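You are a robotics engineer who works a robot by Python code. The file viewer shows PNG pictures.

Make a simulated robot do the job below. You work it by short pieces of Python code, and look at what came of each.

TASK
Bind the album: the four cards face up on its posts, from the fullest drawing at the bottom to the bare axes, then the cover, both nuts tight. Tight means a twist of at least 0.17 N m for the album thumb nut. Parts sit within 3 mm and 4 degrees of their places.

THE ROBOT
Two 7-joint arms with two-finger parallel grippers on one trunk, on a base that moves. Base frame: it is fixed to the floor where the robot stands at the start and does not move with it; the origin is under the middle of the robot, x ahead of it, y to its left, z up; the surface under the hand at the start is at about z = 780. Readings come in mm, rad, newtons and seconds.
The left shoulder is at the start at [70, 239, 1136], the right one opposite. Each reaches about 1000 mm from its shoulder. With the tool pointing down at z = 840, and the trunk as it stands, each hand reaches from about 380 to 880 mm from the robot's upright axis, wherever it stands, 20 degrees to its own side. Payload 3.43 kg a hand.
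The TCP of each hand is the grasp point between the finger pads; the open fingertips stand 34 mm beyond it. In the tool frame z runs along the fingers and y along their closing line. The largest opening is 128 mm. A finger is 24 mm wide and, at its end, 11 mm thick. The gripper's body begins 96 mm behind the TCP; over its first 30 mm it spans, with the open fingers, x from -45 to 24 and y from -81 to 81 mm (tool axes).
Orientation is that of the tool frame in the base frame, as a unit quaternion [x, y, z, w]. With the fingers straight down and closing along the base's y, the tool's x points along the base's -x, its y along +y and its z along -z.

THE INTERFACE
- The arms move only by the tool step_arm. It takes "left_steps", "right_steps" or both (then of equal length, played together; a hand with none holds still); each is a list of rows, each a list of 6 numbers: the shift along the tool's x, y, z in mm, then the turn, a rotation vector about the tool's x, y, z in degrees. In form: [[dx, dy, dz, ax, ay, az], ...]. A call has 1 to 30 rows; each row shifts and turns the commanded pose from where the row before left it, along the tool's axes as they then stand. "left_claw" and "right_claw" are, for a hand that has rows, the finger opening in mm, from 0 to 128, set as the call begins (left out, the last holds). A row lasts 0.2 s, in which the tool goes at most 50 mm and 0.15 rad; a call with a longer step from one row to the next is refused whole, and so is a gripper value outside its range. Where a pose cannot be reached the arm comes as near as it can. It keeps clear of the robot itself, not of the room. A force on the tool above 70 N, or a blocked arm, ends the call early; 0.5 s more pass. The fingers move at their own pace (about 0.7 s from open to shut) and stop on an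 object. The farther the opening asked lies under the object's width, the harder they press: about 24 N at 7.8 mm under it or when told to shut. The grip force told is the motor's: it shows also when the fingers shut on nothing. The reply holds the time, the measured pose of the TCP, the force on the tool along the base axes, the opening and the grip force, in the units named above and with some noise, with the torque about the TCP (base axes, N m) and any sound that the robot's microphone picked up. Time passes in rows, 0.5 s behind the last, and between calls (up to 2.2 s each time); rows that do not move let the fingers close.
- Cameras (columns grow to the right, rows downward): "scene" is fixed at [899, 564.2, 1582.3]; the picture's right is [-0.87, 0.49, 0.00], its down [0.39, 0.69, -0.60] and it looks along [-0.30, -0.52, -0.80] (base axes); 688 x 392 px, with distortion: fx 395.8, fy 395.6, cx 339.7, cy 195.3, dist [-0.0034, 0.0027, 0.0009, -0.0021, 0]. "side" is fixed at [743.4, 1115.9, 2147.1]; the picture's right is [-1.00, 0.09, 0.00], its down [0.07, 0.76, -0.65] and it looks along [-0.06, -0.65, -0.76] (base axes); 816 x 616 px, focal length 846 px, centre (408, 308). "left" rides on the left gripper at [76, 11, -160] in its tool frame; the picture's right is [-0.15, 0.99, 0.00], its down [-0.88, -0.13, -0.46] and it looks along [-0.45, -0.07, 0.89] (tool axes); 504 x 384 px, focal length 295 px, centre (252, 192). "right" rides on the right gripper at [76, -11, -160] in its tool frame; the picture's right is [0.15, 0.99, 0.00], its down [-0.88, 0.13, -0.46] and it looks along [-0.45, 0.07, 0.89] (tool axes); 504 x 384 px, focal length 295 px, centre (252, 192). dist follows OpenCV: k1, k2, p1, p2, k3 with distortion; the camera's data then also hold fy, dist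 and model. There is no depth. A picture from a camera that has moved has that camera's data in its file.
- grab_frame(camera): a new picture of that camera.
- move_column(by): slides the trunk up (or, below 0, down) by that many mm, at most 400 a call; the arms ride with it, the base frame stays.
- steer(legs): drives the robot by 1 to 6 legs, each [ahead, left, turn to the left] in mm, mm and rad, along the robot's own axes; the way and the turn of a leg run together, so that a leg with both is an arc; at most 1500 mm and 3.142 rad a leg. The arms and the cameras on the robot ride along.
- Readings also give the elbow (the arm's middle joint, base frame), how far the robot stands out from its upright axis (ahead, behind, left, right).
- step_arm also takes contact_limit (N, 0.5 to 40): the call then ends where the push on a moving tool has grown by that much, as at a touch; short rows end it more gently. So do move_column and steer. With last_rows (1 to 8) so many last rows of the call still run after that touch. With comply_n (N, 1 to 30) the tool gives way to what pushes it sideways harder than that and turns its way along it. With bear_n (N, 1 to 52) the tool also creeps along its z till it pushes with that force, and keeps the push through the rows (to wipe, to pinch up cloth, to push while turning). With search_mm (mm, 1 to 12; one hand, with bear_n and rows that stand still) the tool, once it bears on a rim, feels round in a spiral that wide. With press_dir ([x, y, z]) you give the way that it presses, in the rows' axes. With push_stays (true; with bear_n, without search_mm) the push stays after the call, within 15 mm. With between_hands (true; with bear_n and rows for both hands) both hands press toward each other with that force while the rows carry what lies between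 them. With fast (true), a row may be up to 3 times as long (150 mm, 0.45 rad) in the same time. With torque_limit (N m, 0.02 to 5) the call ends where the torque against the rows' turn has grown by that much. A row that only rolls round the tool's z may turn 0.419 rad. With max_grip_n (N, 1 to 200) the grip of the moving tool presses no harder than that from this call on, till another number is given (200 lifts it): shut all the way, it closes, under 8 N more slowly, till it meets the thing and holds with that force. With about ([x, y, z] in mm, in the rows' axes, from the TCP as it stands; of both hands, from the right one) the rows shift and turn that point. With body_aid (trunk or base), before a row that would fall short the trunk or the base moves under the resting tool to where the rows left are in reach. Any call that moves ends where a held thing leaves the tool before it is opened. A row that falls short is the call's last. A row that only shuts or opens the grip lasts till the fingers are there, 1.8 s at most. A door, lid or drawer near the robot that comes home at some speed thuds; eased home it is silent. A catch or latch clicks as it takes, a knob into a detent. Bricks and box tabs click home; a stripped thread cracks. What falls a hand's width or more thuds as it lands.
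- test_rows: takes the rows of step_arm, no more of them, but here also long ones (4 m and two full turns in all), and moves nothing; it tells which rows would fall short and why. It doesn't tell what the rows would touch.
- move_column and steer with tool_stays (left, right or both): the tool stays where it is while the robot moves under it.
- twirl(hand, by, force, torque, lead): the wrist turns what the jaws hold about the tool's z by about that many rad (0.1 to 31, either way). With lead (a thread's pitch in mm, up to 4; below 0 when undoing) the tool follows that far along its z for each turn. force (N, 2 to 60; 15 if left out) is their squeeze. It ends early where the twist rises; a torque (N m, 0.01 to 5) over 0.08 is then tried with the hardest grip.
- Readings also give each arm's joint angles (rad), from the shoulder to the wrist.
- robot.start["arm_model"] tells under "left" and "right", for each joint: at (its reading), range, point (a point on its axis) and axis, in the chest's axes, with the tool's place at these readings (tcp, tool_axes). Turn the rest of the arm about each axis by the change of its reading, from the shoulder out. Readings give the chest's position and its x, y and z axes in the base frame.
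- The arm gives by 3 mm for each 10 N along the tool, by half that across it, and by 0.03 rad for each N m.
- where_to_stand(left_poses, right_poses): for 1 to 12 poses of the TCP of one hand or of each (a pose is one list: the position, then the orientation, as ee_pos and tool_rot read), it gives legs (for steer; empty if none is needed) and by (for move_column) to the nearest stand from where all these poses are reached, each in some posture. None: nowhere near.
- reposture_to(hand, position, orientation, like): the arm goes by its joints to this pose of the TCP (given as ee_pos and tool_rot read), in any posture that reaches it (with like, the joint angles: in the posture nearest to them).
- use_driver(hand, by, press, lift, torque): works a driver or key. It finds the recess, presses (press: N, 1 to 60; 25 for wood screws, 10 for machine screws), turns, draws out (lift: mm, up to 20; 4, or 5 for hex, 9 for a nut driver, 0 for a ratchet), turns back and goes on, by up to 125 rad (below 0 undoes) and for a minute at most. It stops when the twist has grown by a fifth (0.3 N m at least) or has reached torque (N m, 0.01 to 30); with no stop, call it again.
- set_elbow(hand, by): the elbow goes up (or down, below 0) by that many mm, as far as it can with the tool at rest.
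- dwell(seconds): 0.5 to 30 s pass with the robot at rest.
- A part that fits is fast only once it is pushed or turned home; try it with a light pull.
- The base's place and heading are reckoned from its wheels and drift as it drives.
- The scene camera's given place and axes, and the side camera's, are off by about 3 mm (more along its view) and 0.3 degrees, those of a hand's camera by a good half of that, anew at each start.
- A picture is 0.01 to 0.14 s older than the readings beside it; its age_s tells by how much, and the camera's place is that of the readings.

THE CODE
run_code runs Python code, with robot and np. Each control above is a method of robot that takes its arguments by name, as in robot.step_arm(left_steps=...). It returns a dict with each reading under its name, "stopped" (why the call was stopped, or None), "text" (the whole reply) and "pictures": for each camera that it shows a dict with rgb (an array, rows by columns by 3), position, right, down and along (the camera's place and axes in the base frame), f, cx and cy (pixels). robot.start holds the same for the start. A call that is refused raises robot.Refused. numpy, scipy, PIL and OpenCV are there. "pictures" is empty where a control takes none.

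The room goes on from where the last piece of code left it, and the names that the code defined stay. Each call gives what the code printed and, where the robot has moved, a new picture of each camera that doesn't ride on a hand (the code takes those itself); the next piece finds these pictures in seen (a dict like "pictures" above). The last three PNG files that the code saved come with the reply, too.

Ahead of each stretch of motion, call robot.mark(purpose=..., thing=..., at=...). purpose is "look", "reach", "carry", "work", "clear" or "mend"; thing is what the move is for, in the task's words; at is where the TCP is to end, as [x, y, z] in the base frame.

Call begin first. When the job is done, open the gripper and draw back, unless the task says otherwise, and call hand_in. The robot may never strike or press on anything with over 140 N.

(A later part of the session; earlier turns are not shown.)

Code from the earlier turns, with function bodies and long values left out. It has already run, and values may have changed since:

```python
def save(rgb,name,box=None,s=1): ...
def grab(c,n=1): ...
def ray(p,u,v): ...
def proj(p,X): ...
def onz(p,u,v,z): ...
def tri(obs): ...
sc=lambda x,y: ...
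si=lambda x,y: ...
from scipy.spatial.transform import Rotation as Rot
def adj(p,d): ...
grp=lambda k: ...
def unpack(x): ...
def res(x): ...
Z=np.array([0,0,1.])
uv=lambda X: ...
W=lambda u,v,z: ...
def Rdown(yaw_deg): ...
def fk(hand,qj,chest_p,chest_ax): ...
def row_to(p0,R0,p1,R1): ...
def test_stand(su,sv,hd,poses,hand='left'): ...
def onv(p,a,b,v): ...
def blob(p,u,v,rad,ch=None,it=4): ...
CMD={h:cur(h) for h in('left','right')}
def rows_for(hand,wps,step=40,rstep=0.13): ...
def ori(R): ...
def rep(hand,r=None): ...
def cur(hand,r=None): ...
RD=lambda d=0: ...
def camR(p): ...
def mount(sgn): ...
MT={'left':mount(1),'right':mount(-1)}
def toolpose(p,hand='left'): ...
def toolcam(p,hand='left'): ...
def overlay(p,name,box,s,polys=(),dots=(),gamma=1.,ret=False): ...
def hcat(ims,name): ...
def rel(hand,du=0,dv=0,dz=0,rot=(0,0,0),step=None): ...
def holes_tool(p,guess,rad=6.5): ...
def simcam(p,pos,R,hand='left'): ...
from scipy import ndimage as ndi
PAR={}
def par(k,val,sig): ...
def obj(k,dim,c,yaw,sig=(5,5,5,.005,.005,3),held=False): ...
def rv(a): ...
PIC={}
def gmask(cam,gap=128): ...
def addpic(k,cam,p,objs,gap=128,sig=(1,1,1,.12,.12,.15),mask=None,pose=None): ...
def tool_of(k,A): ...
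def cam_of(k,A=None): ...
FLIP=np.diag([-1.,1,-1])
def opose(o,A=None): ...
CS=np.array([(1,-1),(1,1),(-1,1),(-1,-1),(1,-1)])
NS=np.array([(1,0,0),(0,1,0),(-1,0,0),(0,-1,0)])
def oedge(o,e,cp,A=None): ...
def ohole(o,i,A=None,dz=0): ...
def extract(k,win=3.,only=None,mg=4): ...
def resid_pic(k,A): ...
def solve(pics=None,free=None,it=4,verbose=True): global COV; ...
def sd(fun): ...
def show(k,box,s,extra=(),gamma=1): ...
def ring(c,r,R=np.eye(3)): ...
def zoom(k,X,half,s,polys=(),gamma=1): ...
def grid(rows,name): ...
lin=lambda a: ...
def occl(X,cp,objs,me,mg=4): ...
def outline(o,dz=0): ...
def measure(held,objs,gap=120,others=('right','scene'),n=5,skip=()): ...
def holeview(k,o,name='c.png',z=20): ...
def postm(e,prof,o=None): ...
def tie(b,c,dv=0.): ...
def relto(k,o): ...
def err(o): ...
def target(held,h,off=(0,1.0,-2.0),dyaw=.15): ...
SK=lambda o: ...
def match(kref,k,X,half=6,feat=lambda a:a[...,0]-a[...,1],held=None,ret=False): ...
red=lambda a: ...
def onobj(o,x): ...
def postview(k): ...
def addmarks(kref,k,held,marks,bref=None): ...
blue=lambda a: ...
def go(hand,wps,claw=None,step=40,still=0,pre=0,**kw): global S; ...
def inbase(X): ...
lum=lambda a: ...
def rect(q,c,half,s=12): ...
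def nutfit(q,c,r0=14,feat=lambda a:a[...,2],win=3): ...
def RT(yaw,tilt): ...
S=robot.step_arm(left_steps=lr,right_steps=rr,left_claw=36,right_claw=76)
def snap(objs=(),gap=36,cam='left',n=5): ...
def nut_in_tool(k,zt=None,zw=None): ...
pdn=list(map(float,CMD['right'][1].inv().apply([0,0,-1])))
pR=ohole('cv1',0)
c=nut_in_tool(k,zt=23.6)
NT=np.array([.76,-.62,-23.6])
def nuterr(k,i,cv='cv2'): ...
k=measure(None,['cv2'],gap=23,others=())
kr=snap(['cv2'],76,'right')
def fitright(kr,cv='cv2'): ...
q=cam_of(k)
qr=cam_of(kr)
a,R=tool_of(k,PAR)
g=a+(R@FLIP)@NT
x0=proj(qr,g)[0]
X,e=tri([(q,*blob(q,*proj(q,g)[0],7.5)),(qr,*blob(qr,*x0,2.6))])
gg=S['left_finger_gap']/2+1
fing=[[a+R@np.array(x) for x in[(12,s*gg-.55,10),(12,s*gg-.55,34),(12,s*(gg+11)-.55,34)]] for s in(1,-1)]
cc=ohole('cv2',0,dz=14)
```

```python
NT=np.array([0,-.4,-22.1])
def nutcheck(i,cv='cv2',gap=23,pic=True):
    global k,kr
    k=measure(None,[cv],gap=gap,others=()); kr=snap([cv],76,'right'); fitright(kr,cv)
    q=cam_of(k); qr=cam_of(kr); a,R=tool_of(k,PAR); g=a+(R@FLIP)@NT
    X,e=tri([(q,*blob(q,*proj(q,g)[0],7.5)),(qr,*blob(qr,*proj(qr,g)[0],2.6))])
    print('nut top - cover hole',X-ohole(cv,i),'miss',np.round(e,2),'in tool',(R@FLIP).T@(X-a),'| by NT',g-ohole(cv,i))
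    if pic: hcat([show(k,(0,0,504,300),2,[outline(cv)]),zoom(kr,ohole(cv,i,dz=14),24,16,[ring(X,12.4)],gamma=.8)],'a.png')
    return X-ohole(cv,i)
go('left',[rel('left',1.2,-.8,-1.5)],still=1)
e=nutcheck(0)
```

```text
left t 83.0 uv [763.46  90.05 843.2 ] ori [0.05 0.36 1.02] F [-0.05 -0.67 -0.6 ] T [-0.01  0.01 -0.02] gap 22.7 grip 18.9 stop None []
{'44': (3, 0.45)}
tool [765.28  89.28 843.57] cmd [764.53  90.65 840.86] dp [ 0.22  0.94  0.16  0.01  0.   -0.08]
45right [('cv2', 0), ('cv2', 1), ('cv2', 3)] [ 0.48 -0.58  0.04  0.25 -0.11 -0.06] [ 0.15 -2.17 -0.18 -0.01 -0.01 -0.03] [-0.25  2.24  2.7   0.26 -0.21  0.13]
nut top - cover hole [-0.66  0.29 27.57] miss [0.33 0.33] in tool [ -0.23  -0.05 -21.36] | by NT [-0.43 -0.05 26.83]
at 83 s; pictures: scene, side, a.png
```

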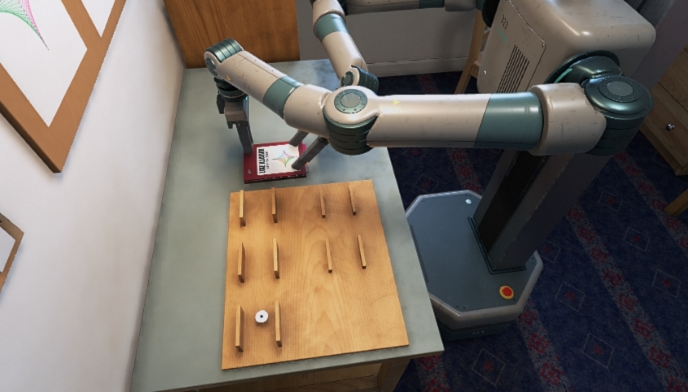

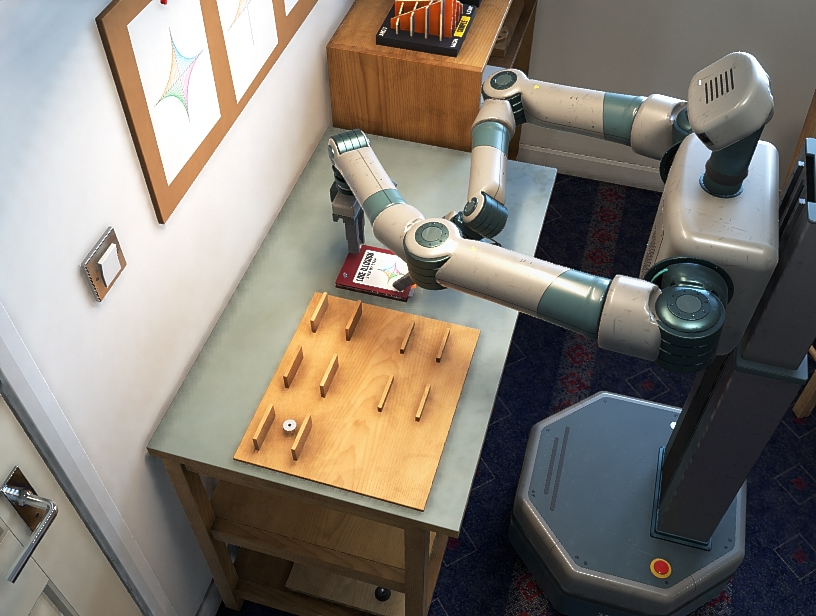

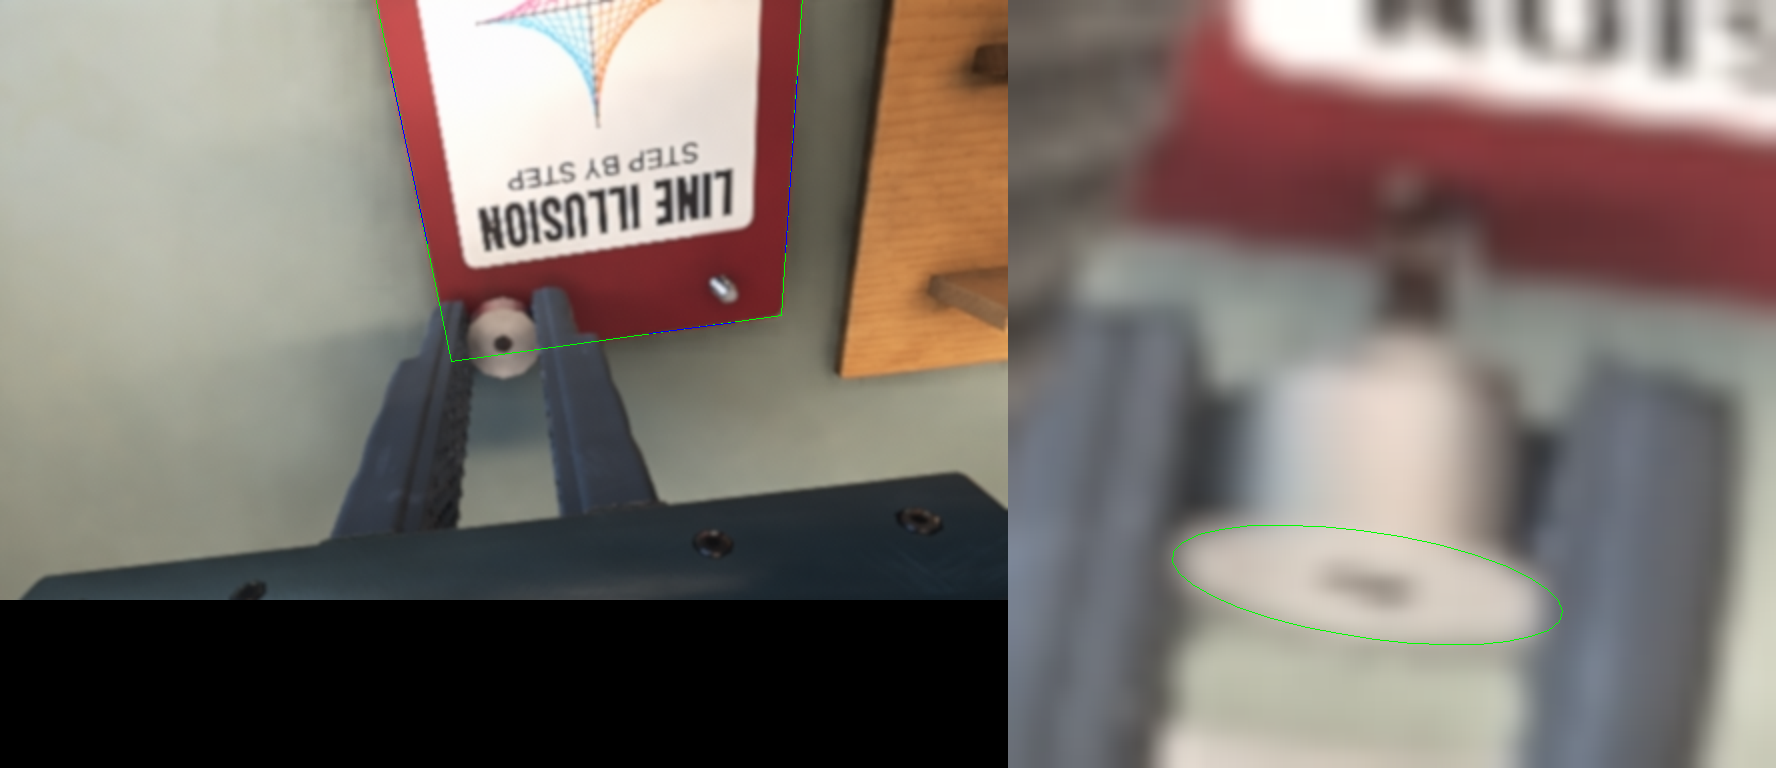

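```python
go('left',[rel('left',.4,-.2,-.5),rel('left',.4,-.2,-10)],step=1.4,contact_limit=4)
e=nutcheck(0)
print([ (x,S[x]) for x in S if x.startswith('left')])
```

```text
left t 85.5 uv [764.97  88.72 834.8 ] ori [0.05 0.36 1.02] F [ 0.19 -0.46  0.1 ] T [-0.    0.01  0.03] gap 22.7 grip 18.6 stop stopped in row 8 (left hand): the force on the tool changed by as much as was asked; the commanded pose now lies on the row's line, as far along as the tool got []
{'46': (3, 0.21)}
tool [765.84  89.75 834.93] cmd [764.93  90.45 834.8 ] dp [-0.03  0.73 -0.07  0.01 -0.01 -0.07]
47right [('cv2', 0), ('cv2', 1), ('cv2', 3)] [-0.   -0.14  0.24  0.1  -0.06 -0.05] [ 0.22 -1.83 -0.04 -0.03 -0.   -0.05] [-0.24  2.05  2.73  0.25 -0.21  0.12]
nut top - cover hole [-0.32  0.31 18.91] miss [0.27 0.27] in tool [ -0.42  -0.1  -21.36] | by NT [ 0.1   0.02 18.17]
[('left_ee_pos', [742.5, -204.3, 834.8]), ('left_tool_rot', [0.182, 0.983, 0.001, -0.003]), ('left_contact_force', [0.0, -0.5, 0.1]), ('left_wrist_torque', [0.0, 0.01, 0.03]), ('left_finger_gap', 22.7), ('left_gripper_force', 18.6), ('left_joint angles', [1.452, -0.141, -1.504, 0.742, 1.431, -1.543, 0.881]), ('left_elbow', [603.2, 105.4, 1088.6]), ("left joints allow a turn about the tool's z of", [3.84, -2.094])]
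at 85 s; pictures: scene, side, a.png
```

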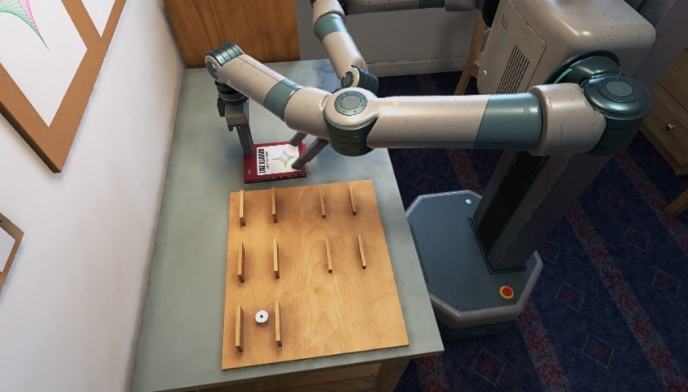

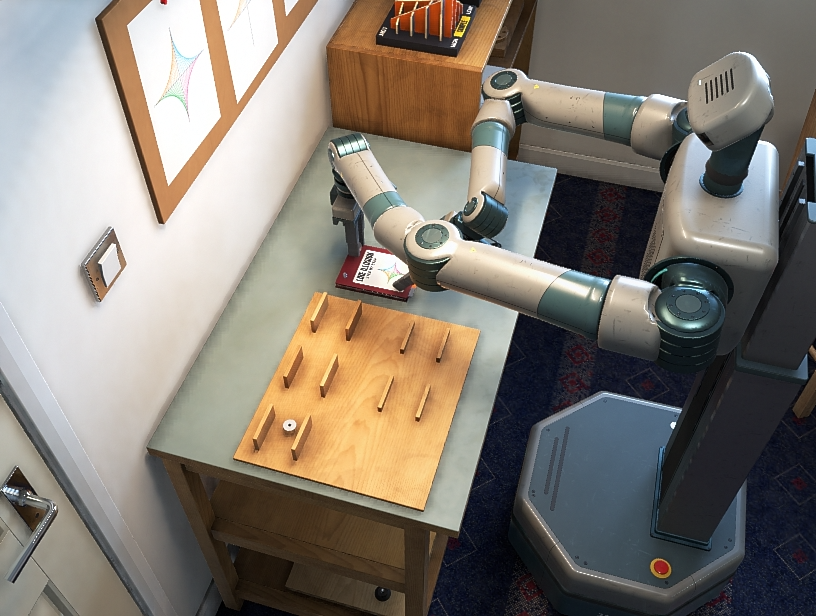

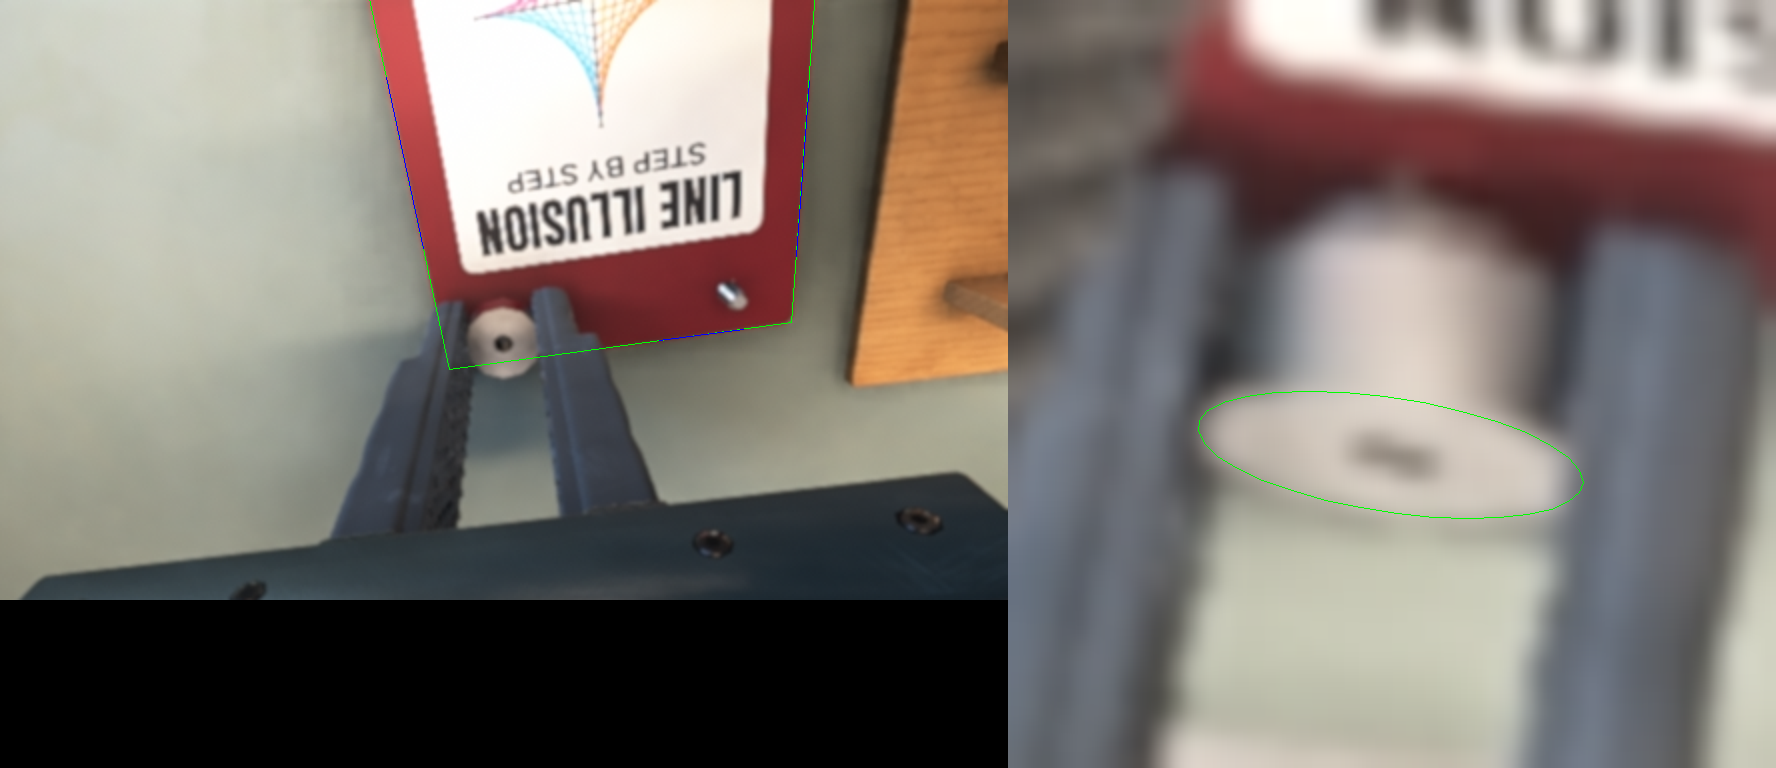

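```python
def roll(deg,n,dz=0,pre=0,**kw):
    global S
    j0=S['left_joint angles'][6]
    S=robot.step_arm(left_steps=[[0.]*6]*pre+[[0,0,dz/n,0,0,deg/n]]*n,**kw)
    p,R=CMD['left']; d=deg if S['stopped'] is None else np.degrees(j0-S['left_joint angles'][6])
    CMD['left']=(p+R.apply([0,0,dz*d/deg]),R*Rot.from_euler('z',d,degrees=True)); rep('left'); rep('right'); print('turned',np.degrees(j0-S['left_joint angles'][6]))
def nutz(i,z0,cv='cv2',name='a.png'):
    global kr
    kr=snap([cv],76,'right'); fitright(kr,cv); qr=cam_of(kr); h=ohole(cv,i)
    g=qr['rgb'].mean(2); zs=np.arange(z0-4,z0+2,.1); x=proj(qr,h+zs[:,None]*Z)
    L=ndi.gaussian_laplace(g,1.2); z=zs[np.argmax(ndi.map_coordinates(L,[x[:,1]-.5,x[:,0]-.5],order=3))]
    print('nut top over cover',round(z,1))
    pl=grab('left',3)
    hcat([overlay(pl,'',(0,0,504,300),2,ret=True),zoom(kr,ohole(cv,i,dz=12),28,14,[ring(h+z*Z,12.4)],gamma=.8)],name)
    return z
robot.mark(purpose="work",thing="first album thumb nut",at=list(map(float,W(765.7,89.5,832))))
roll(180,8,pre=1,bear_n=4,torque_limit=0.15)
nutz(0,18.5)
```

```text
left t 88.7 uv [767.12  89.27 833.5 ] ori [   0.18    0.03 -178.87] F [ 4.39 -2.32  3.8 ] T [-0.06 -0.17  0.03] gap 22.7 grip 19.2 stop None []
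right t 88.7 uv [626.   128.35 829.6 ] ori [  0.57 -38.43   1.33] F [-0.44  2.41 12.  ] T [-0.07 -0.14  0.04] gap 75.6 grip 0.0 stop None []
turned 179.67956455302618
48right [('cv2', 0), ('cv2', 1), ('cv2', 3)] [-0.44  0.1  -0.    0.12  0.18  0.15] [ 0.4   1.    0.03  0.01 -0.05  0.01] [-0.25  2.1   2.76  0.25 -0.22  0.12]
nut top over cover 18.1
at 89 s; pictures: scene, side, a.png
```

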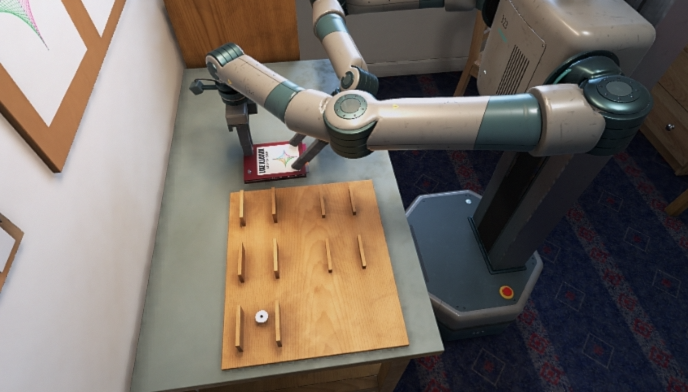

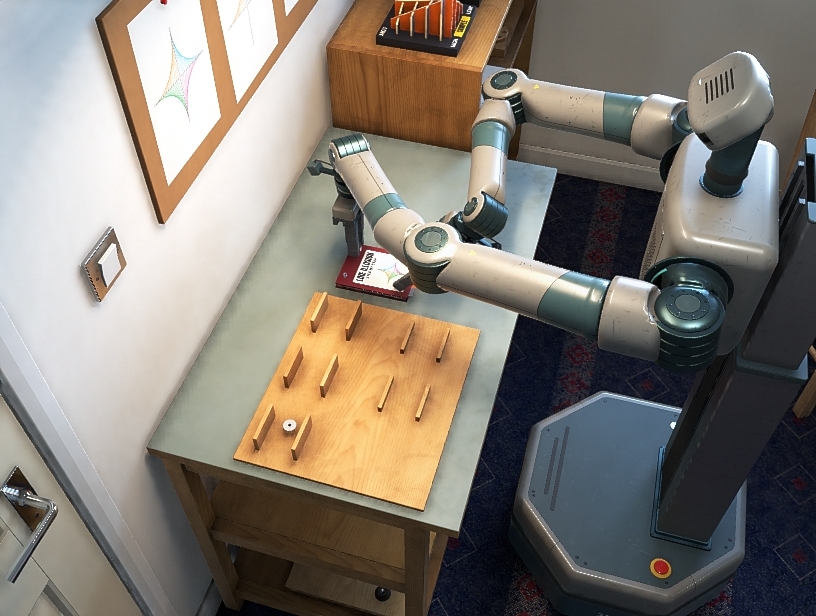

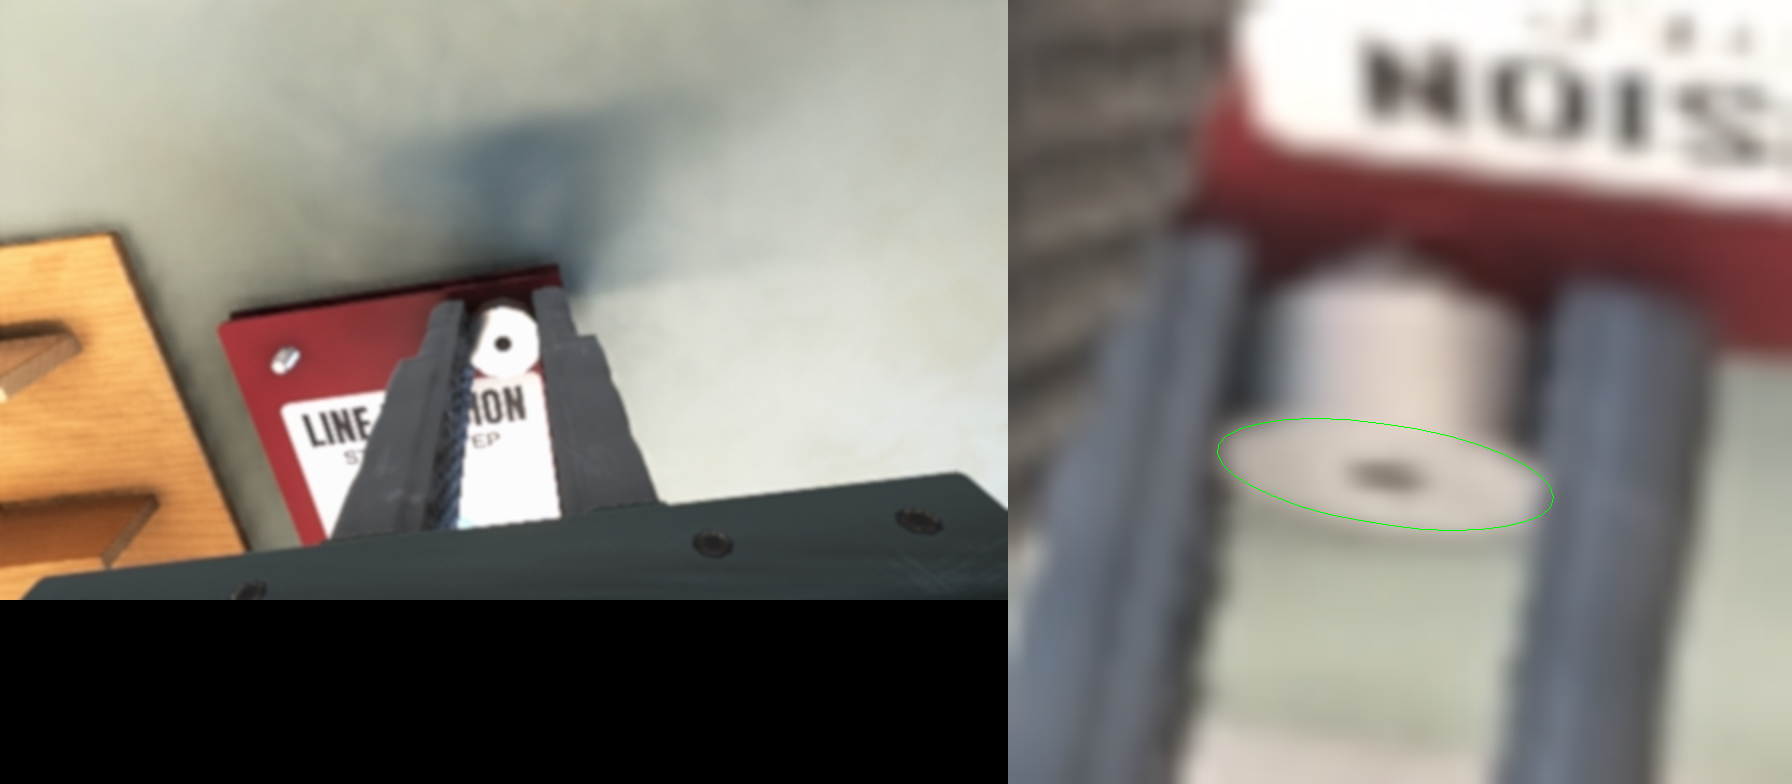

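```python
def back(deg,du,dv,dz,claw=33):
    global S
    p,R=CMD['left']; sh=R.inv().apply(W(du,dv,dz)); n=int(np.ceil(abs(deg)/23.5))
    rows=[[0.]*6,[*map(float,sh),0,0,0]]+[[0,0,0,0,0,-deg/n]]*n
    S=robot.step_arm(left_steps=rows,left_claw=claw,max_grip_n=200)
    CMD['left']=(p+W(du,dv,dz),R*Rot.from_euler('z',-deg,degrees=True)); rep('left')
back(270,.35,-.2,3.6)
print(S['left_joint angles'])
assert S['stopped'] is None
k=measure(None,['cv2'],gap=33,others=()); c=nut_in_tool(k,zw=PAR['o_cv2'][2]+18)
show(k,(0,0,504,300),2.5,[outline('cv2')]).save('b.png')
a,R=tool_of(k,PAR)
assert np.linalg.norm(((R@FLIP).T@(c-a))[:2]-[-.2,-.45])<1.3 and 834.5<a[2]<839
S=robot.twirl(hand='left',by=12.6,force=15,torque=0.26,lead=1.0)
print(S['text']); rep('left'); rep('right')
nutz(0,16.5)
```

```text
left t 92.3 uv [767.12  88.73 836.4 ] ori [ 0.33  0.32 91.22] F [0.5  0.63 0.7 ] T [ 0.04 -0.02  0.02] gap 33.2 grip 0.1 stop None []
[1.349, -0.164, -1.204, 0.738, 1.127, -1.669, 2.412]
{'49': (2, 0.2)}
tool [766.07  90.23 836.37] cmd [765.28  90.25 838.4 ] dp [-1.19 -0.03  0.32  0.    0.03 -0.01]
 hole [ -1.1    0.31 -23.74]
r 12.62 centre [765.89  89.27 812.63] n 12 amp 0.151 vertex at -5.5 2nd 0.09
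 nut in tool [ -1.02   0.09 -23.74] tool [766.07  90.23 836.37]
t: 119.5
left_ee_pos: [742.9, -203.8, 834.8]
left_tool_rot: [0.834, 0.552, 0.001, -0.007]
left_contact_force: [-0.5, 0.0, 0.2]
left_mean force: [0.54, -0.12, -0.16]
left_wrist_torque: [0.02, 0.0, -0.03]
left_finger_gap: 35.6
left_gripper_force: 0.1
left_joint angles: [1.251, -0.229, -0.887, 0.721, 0.782, -1.787, -0.853]
left_elbow: [573.7, 88.4, 1026.5]
right_ee_pos: [629.3, -116.0, 830.3]
right_tool_rot: [0.169, 0.929, -0.057, 0.324]
right_contact_force: [-1.8, 1.3, 12.2]
right_mean force: [-0.91, -0.1, 10.76]
right_still pressing with: 12
right_wrist_torque: [-0.11, -0.1, -0.05]
right_finger_gap: 75.6
right_gripper_force: 0.0
right_joint angles: [1.368, 0.424, -1.703, 2.142, -2.508, 1.613, -1.393]
right_elbow: [395.0, -381.2, 1052.1]
trunk travel left (down, up): [-617.0, 323.0]
robot x, y, heading: [95.6, 145.8, -0.364]
stands out: [796.0, 299.0, 310.0, 455.0]
chest position: [99.3, 141.3, 1137.5]
chest axes: [[0.9336, -0.3584, -0.0035], [0.3584, 0.9336, 0.0009], [0.003, -0.0021, 1.0]]
fingers rolled: 12.601
strokes: 5
left t 119.5 uv [765.15  89.34 834.8 ] ori [ -0.05   0.9  -91.  ] F [-0.46 -0.19  0.2 ] T [ 0.02  0.01 -0.03] gap 35.6 grip 0.1 stop None []
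right t 119.5 uv [626.93 128.19 830.3 ] ori [  0.69 -38.41   1.33] F [-2.16  0.53 12.2 ] T [-0.06 -0.13 -0.05] gap 75.6 grip 0.0 stop None []
50right [('cv2', 0), ('cv2', 1), ('cv2', 3)] [ 0.19  0.01 -0.65  0.45 -0.17  0.06] [-0.25 -0.86 -0.63 -0.01 -0.01  0.09] [-0.19  2.11  2.83  0.24 -0.23  0.12]
nut top over cover 15.8
at 120 s; pictures: scene, side, b.png, a.png
```

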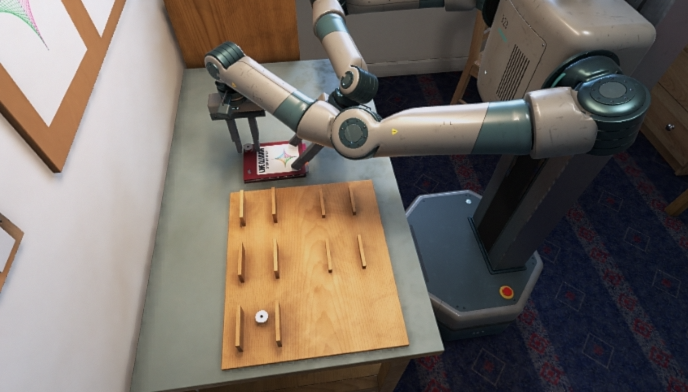

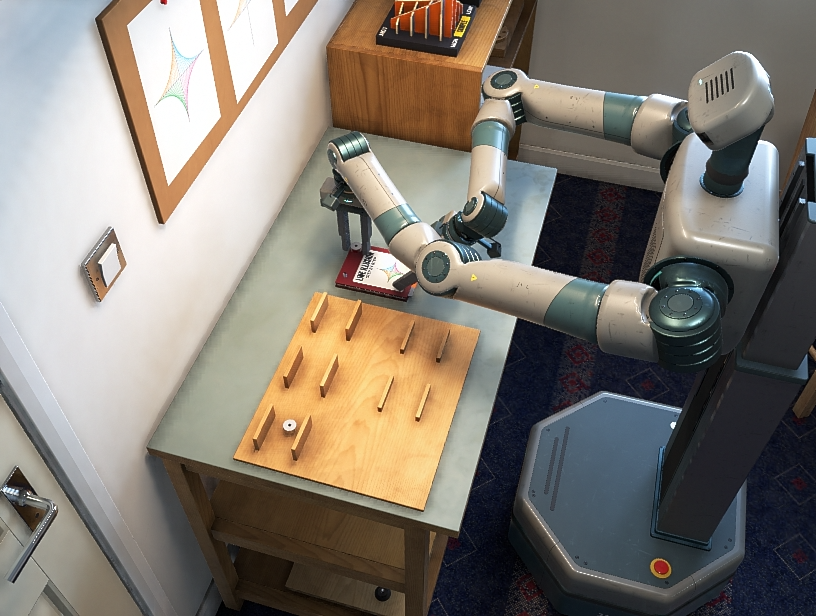

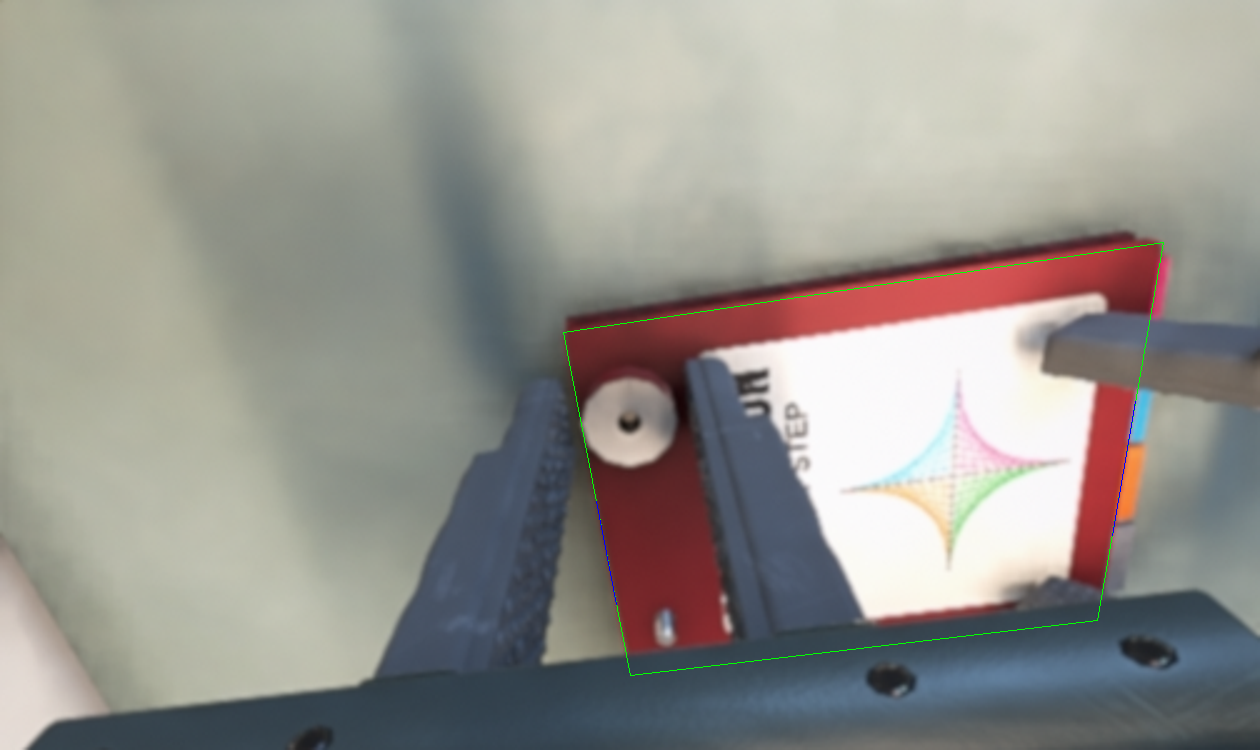

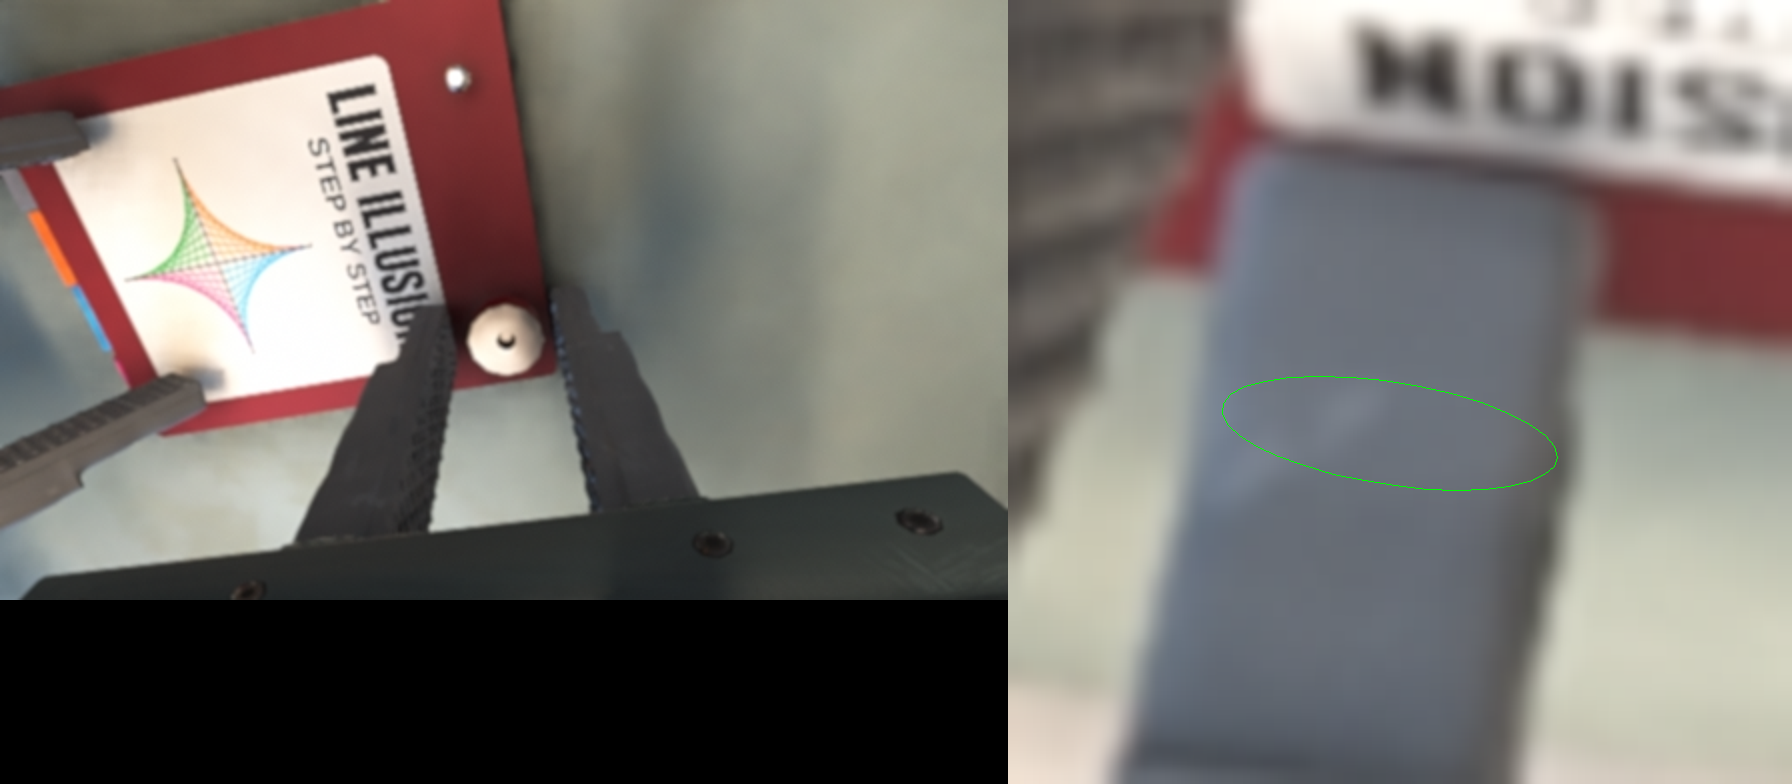

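```python
def nutleft(i,cv='cv2',gap=35,z0=16):
    global k
    a,R=toolpose(grab('left',1)); cp=uv(a+R.apply(MT['left'][0])); c,Ro,d=opose(cv)
    sk=[(cv,e) for e in range(4) if (Ro.T@(cp-c)-np.r_[CS[e]*d[:2]/2,0])@NS[e]>-5]
    k=measure(None,[cv],gap=gap,others=(),skip=sk+[(cv,2)]); q=cam_of(k); h=ohole(cv,i)
    c=onz(q,*blob(q,*proj(q,h+z0*Z)[0],7.5),h[2]+z0)
    for _ in range(2): c,ang=nutfit(q,c,12.5,win=1.5)
    d=c-q['position']; t=((h-q['position'])[:2]@d[:2])/(d[:2]@d[:2]); X=q['position']+d*t
    a,R=tool_of(k,PAR); print('nut top - hole',X-h,'in tool',(R@FLIP).T@(X-a))
    return X
X=nutleft(0)
hcat([zoom('49',ohole('cv2',0,dz=18),26,14),zoom(k,X,26,14,[outline('cv2')])],'a.png')
```

```text
{'51': (2, 0.27)}
tool [765.96  89.66 834.74] cmd [765.28  90.25 838.4 ] dp [-0.    0.19 -0.31  0.    0.02  0.1 ]
r 12.51 centre [766.46  89.7  810.66] n 11 amp 0.082 vertex at -4.8 2nd 0.04
r 12.56 centre [766.32  89.79 810.66] n 12 amp 0.153 vertex at -7.5 2nd 0.04
nut top - hole [ 0.4  -0.08 15.33] in tool [  0.36   0.6  -24.74]
at 120 s; pictures: a.png
```

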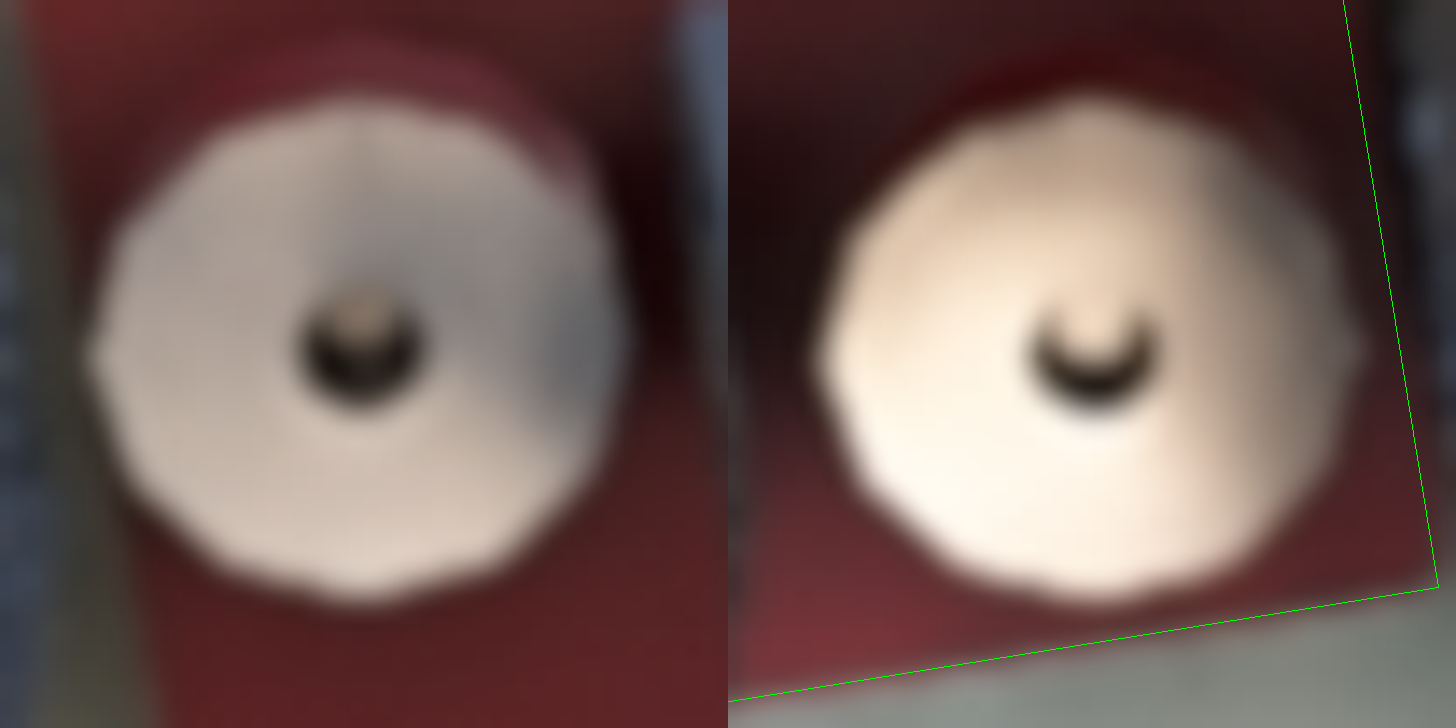

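```python
S=robot.twirl(hand='left',by=19,force=15,torque=0.26,lead=1.0)
print(S['text']); rep('left'); rep('right')
nutz(0,14.5)
X=nutleft(0,z0=13.5)
zoom(k,X,26,14,[outline('cv2')]).save('b.png')
```

```text
t: 159.2
left_ee_pos: [744.5, -205.2, 834.8]
left_tool_rot: [0.869, 0.495, 0.005, -0.013]
left_contact_force: [0.5, 0.8, -0.6]
left_mean force: [-0.4, -0.08, -0.16]
left_wrist_torque: [-0.04, 0.02, 0.03]
left_finger_gap: 35.8
left_gripper_force: 0.1
left_joint angles: [1.34, -0.202, -1.148, 0.679, 1.052, -1.698, -0.937]
left_elbow: [583.4, 86.1, 1054.7]
right_ee_pos: [629.8, -116.1, 830.3]
right_tool_rot: [0.171, 0.928, -0.059, 0.325]
right_contact_force: [0.1, -0.7, 12.4]
right_mean force: [0.24, -0.44, 12.27]
right_still pressing with: 12
right_wrist_torque: [-0.14, -0.09, -0.07]
right_finger_gap: 75.7
right_gripper_force: 0.0
right_joint angles: [1.368, 0.424, -1.703, 2.142, -2.51, 1.613, -1.391]
right_elbow: [395.0, -381.2, 1052.1]
trunk travel left (down, up): [-617.0, 323.0]
robot x, y, heading: [95.6, 145.8, -0.364]
stands out: [801.0, 299.0, 309.0, 454.0]
chest position: [99.5, 141.2, 1137.5]
chest axes: [[0.9336, -0.3584, -0.0037], [0.3584, 0.9336, 0.0009], [0.0031, -0.0022, 1.0]]
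fingers rolled: 10.385
strokes: 7
stopped: the twist at the wrist rose to the torque asked for
left t 159.2 uv [767.16  88.64 834.8 ] ori [  0.32   1.78 -98.66] F [ 0.16  0.93 -0.6 ] T [-0.04  0.    0.03] gap 35.8 grip 0.1 stop the twist at the wrist rose to the torque asked for []
right t 159.2 uv [627.43 128.28 830.3 ] ori [  0.48 -38.58   1.08] F [ 0.35 -0.61 12.4 ] T [-0.1  -0.14 -0.07] gap 75.7 grip 0.0 stop the twist at the wrist rose to the torque asked for []
52right [('cv2', 0), ('cv2', 1), ('cv2', 3)] [ 0.24  0.03 -0.74  0.46 -0.14 -0.03] [-0.33 -0.92 -0.66 -0.01 -0.    0.1 ] [-0.15  2.03  2.89  0.23 -0.23  0.12]
nut top over cover 12.3
{'53': (2, 0.12)}
tool [767.37  88.58 835.06] cmd [765.28  90.25 838.4 ] dp [-0.04  1.81 -0.18  0.02  0.    0.  ]
r 12.55 centre [766.37  89.04 808.2 ] n 6 amp 0.088 vertex at 23.3 2nd 0.08
r 12.65 centre [765.96  89.26 808.2 ] n 12 amp 0.124 vertex at 14.9 2nd 0.05
nut top - hole [ 0.14 -0.05 13.49] in tool [  0.1   -0.98 -26.91]
at 159 s; pictures: scene, side, a.png, b.png
```

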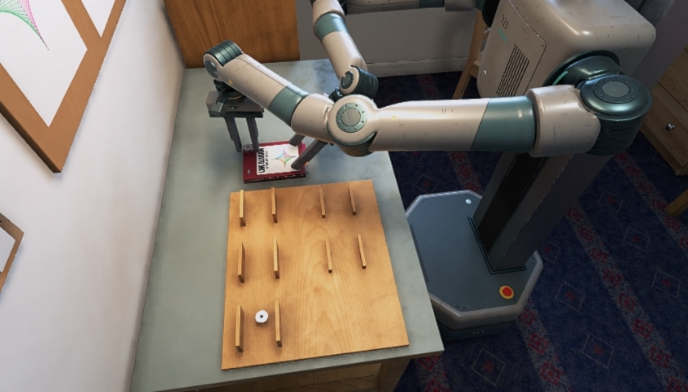

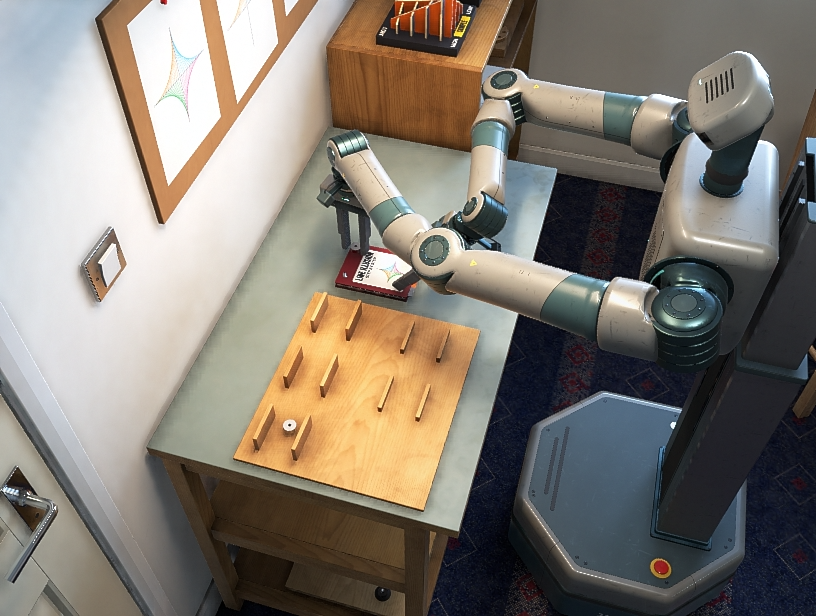

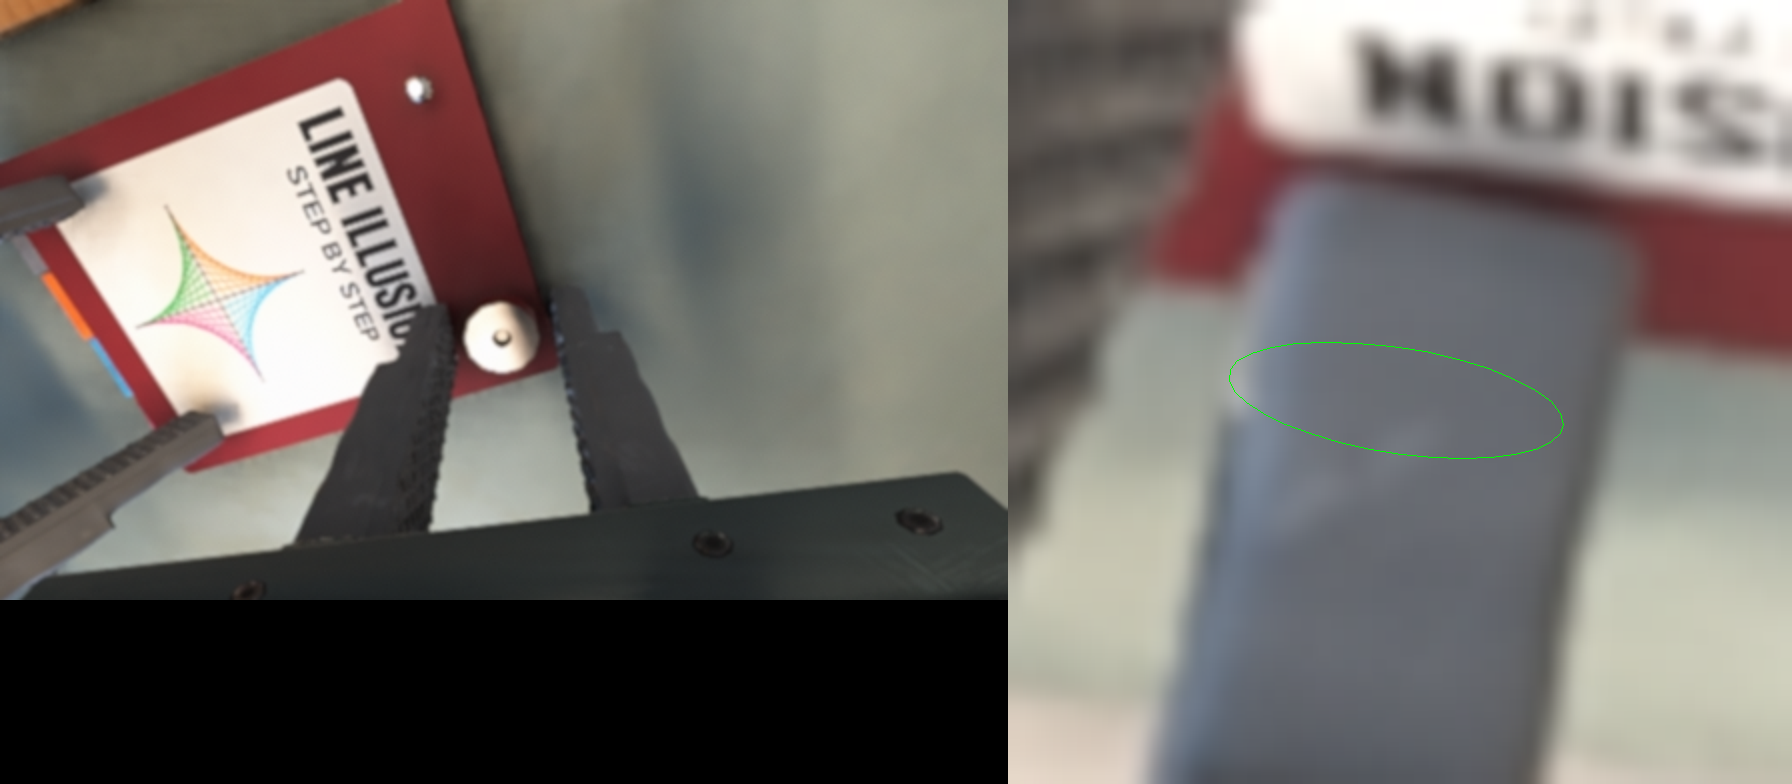

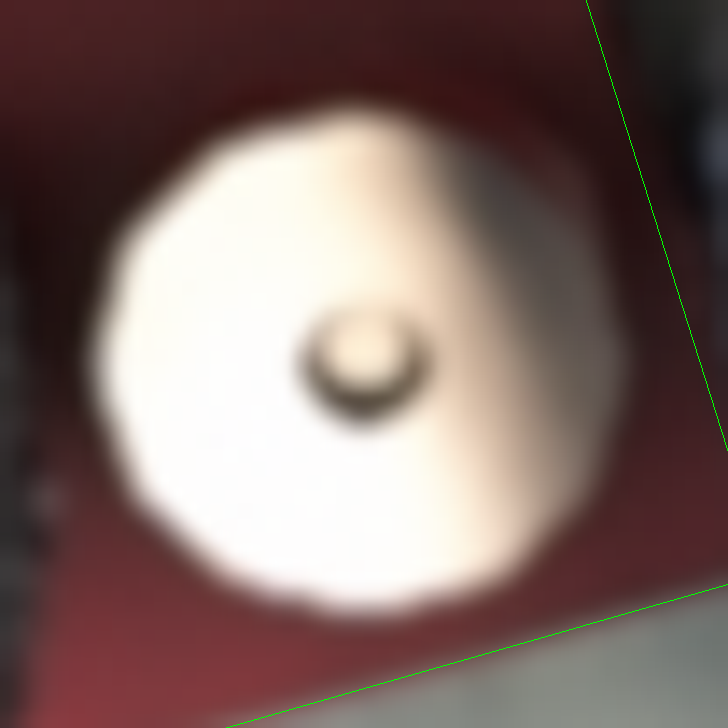

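```python
CMD['left']=(W(767.2,90.0,833.5),Rot.concatenate([cur('left')[1],toolpose(PIC[k]['p'])[1]]).mean())
robot.mark(purpose="reach",thing="second album thumb nut",at=list(map(float,W(733,557,827.5))))
LW=[rel('left',0,0,16,step=16),(W(765,100,872),RD(-92),28),(W(760,140,885),RD(-84),44),(W(735,530,886),RD(-10),44),(W(733.5,555,872),RD(-9.5),30),(W(733.5,558,846),RD(-9.5),13)]
rows,end=rows_for('left',LW,rstep=.145); print(len(rows),robot.test_rows(left_steps=rows)['text'])
S=robot.step_arm(left_steps=rows+[[0.]*6],left_claw=36); CMD['left']=end; rep('left'); rep('right')
k=snap(); c=nut_in_tool(k,zw=802.3)
kr=snap(['cv2'],76,'right'); fitright(kr)
hcat([show(k,(0,0,504,300),2,[ring(c,12.5)]),zoom(kr,ohole('cv2',0,dz=8),24,16,[outline('cv2'),ring(ohole('cv2',0),12.4),ring(ohole('cv2',0,dz=13.5),12.4)],gamma=.8)],'a.png')
show(kr,(140,70,370,240),6).save('b.png')
```

```text
16 every row is in reach
left t 163.5 uv [730.74 556.78 846.9 ] ori [ 0.    0.   -9.43] F [ 0.3 -0.2  0.1] T [ 0.02  0.01 -0.01] gap 35.8 grip 0.1 stop None []
right t 163.5 uv [626.37 128.5  830.6 ] ori [  0.32 -38.38   0.96] F [-0.25 -2.58 12.1 ] T [-0.02 -0.14 -0.03] gap 75.7 grip 0.1 stop None []
 hole [  0.92   1.19 -45.27]
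r 12.46 centre [733.15 557.89 802.3 ] n 12 amp 0.113 vertex at 5.8 2nd 0.09
 nut in tool [  1.03   1.12 -45.27] tool [731.83 556.92 847.56]
55right [('cv2', 0), ('cv2', 1), ('cv2', 3)] [ 0.48  0.18 -1.12  0.31 -0.18  0.07] [-0.87  0.68 -1.27  0.02  0.04  0.15] [-0.02  1.82  2.96  0.22 -0.24  0.12]
at 164 s; pictures: scene, side, a.png, b.png
```

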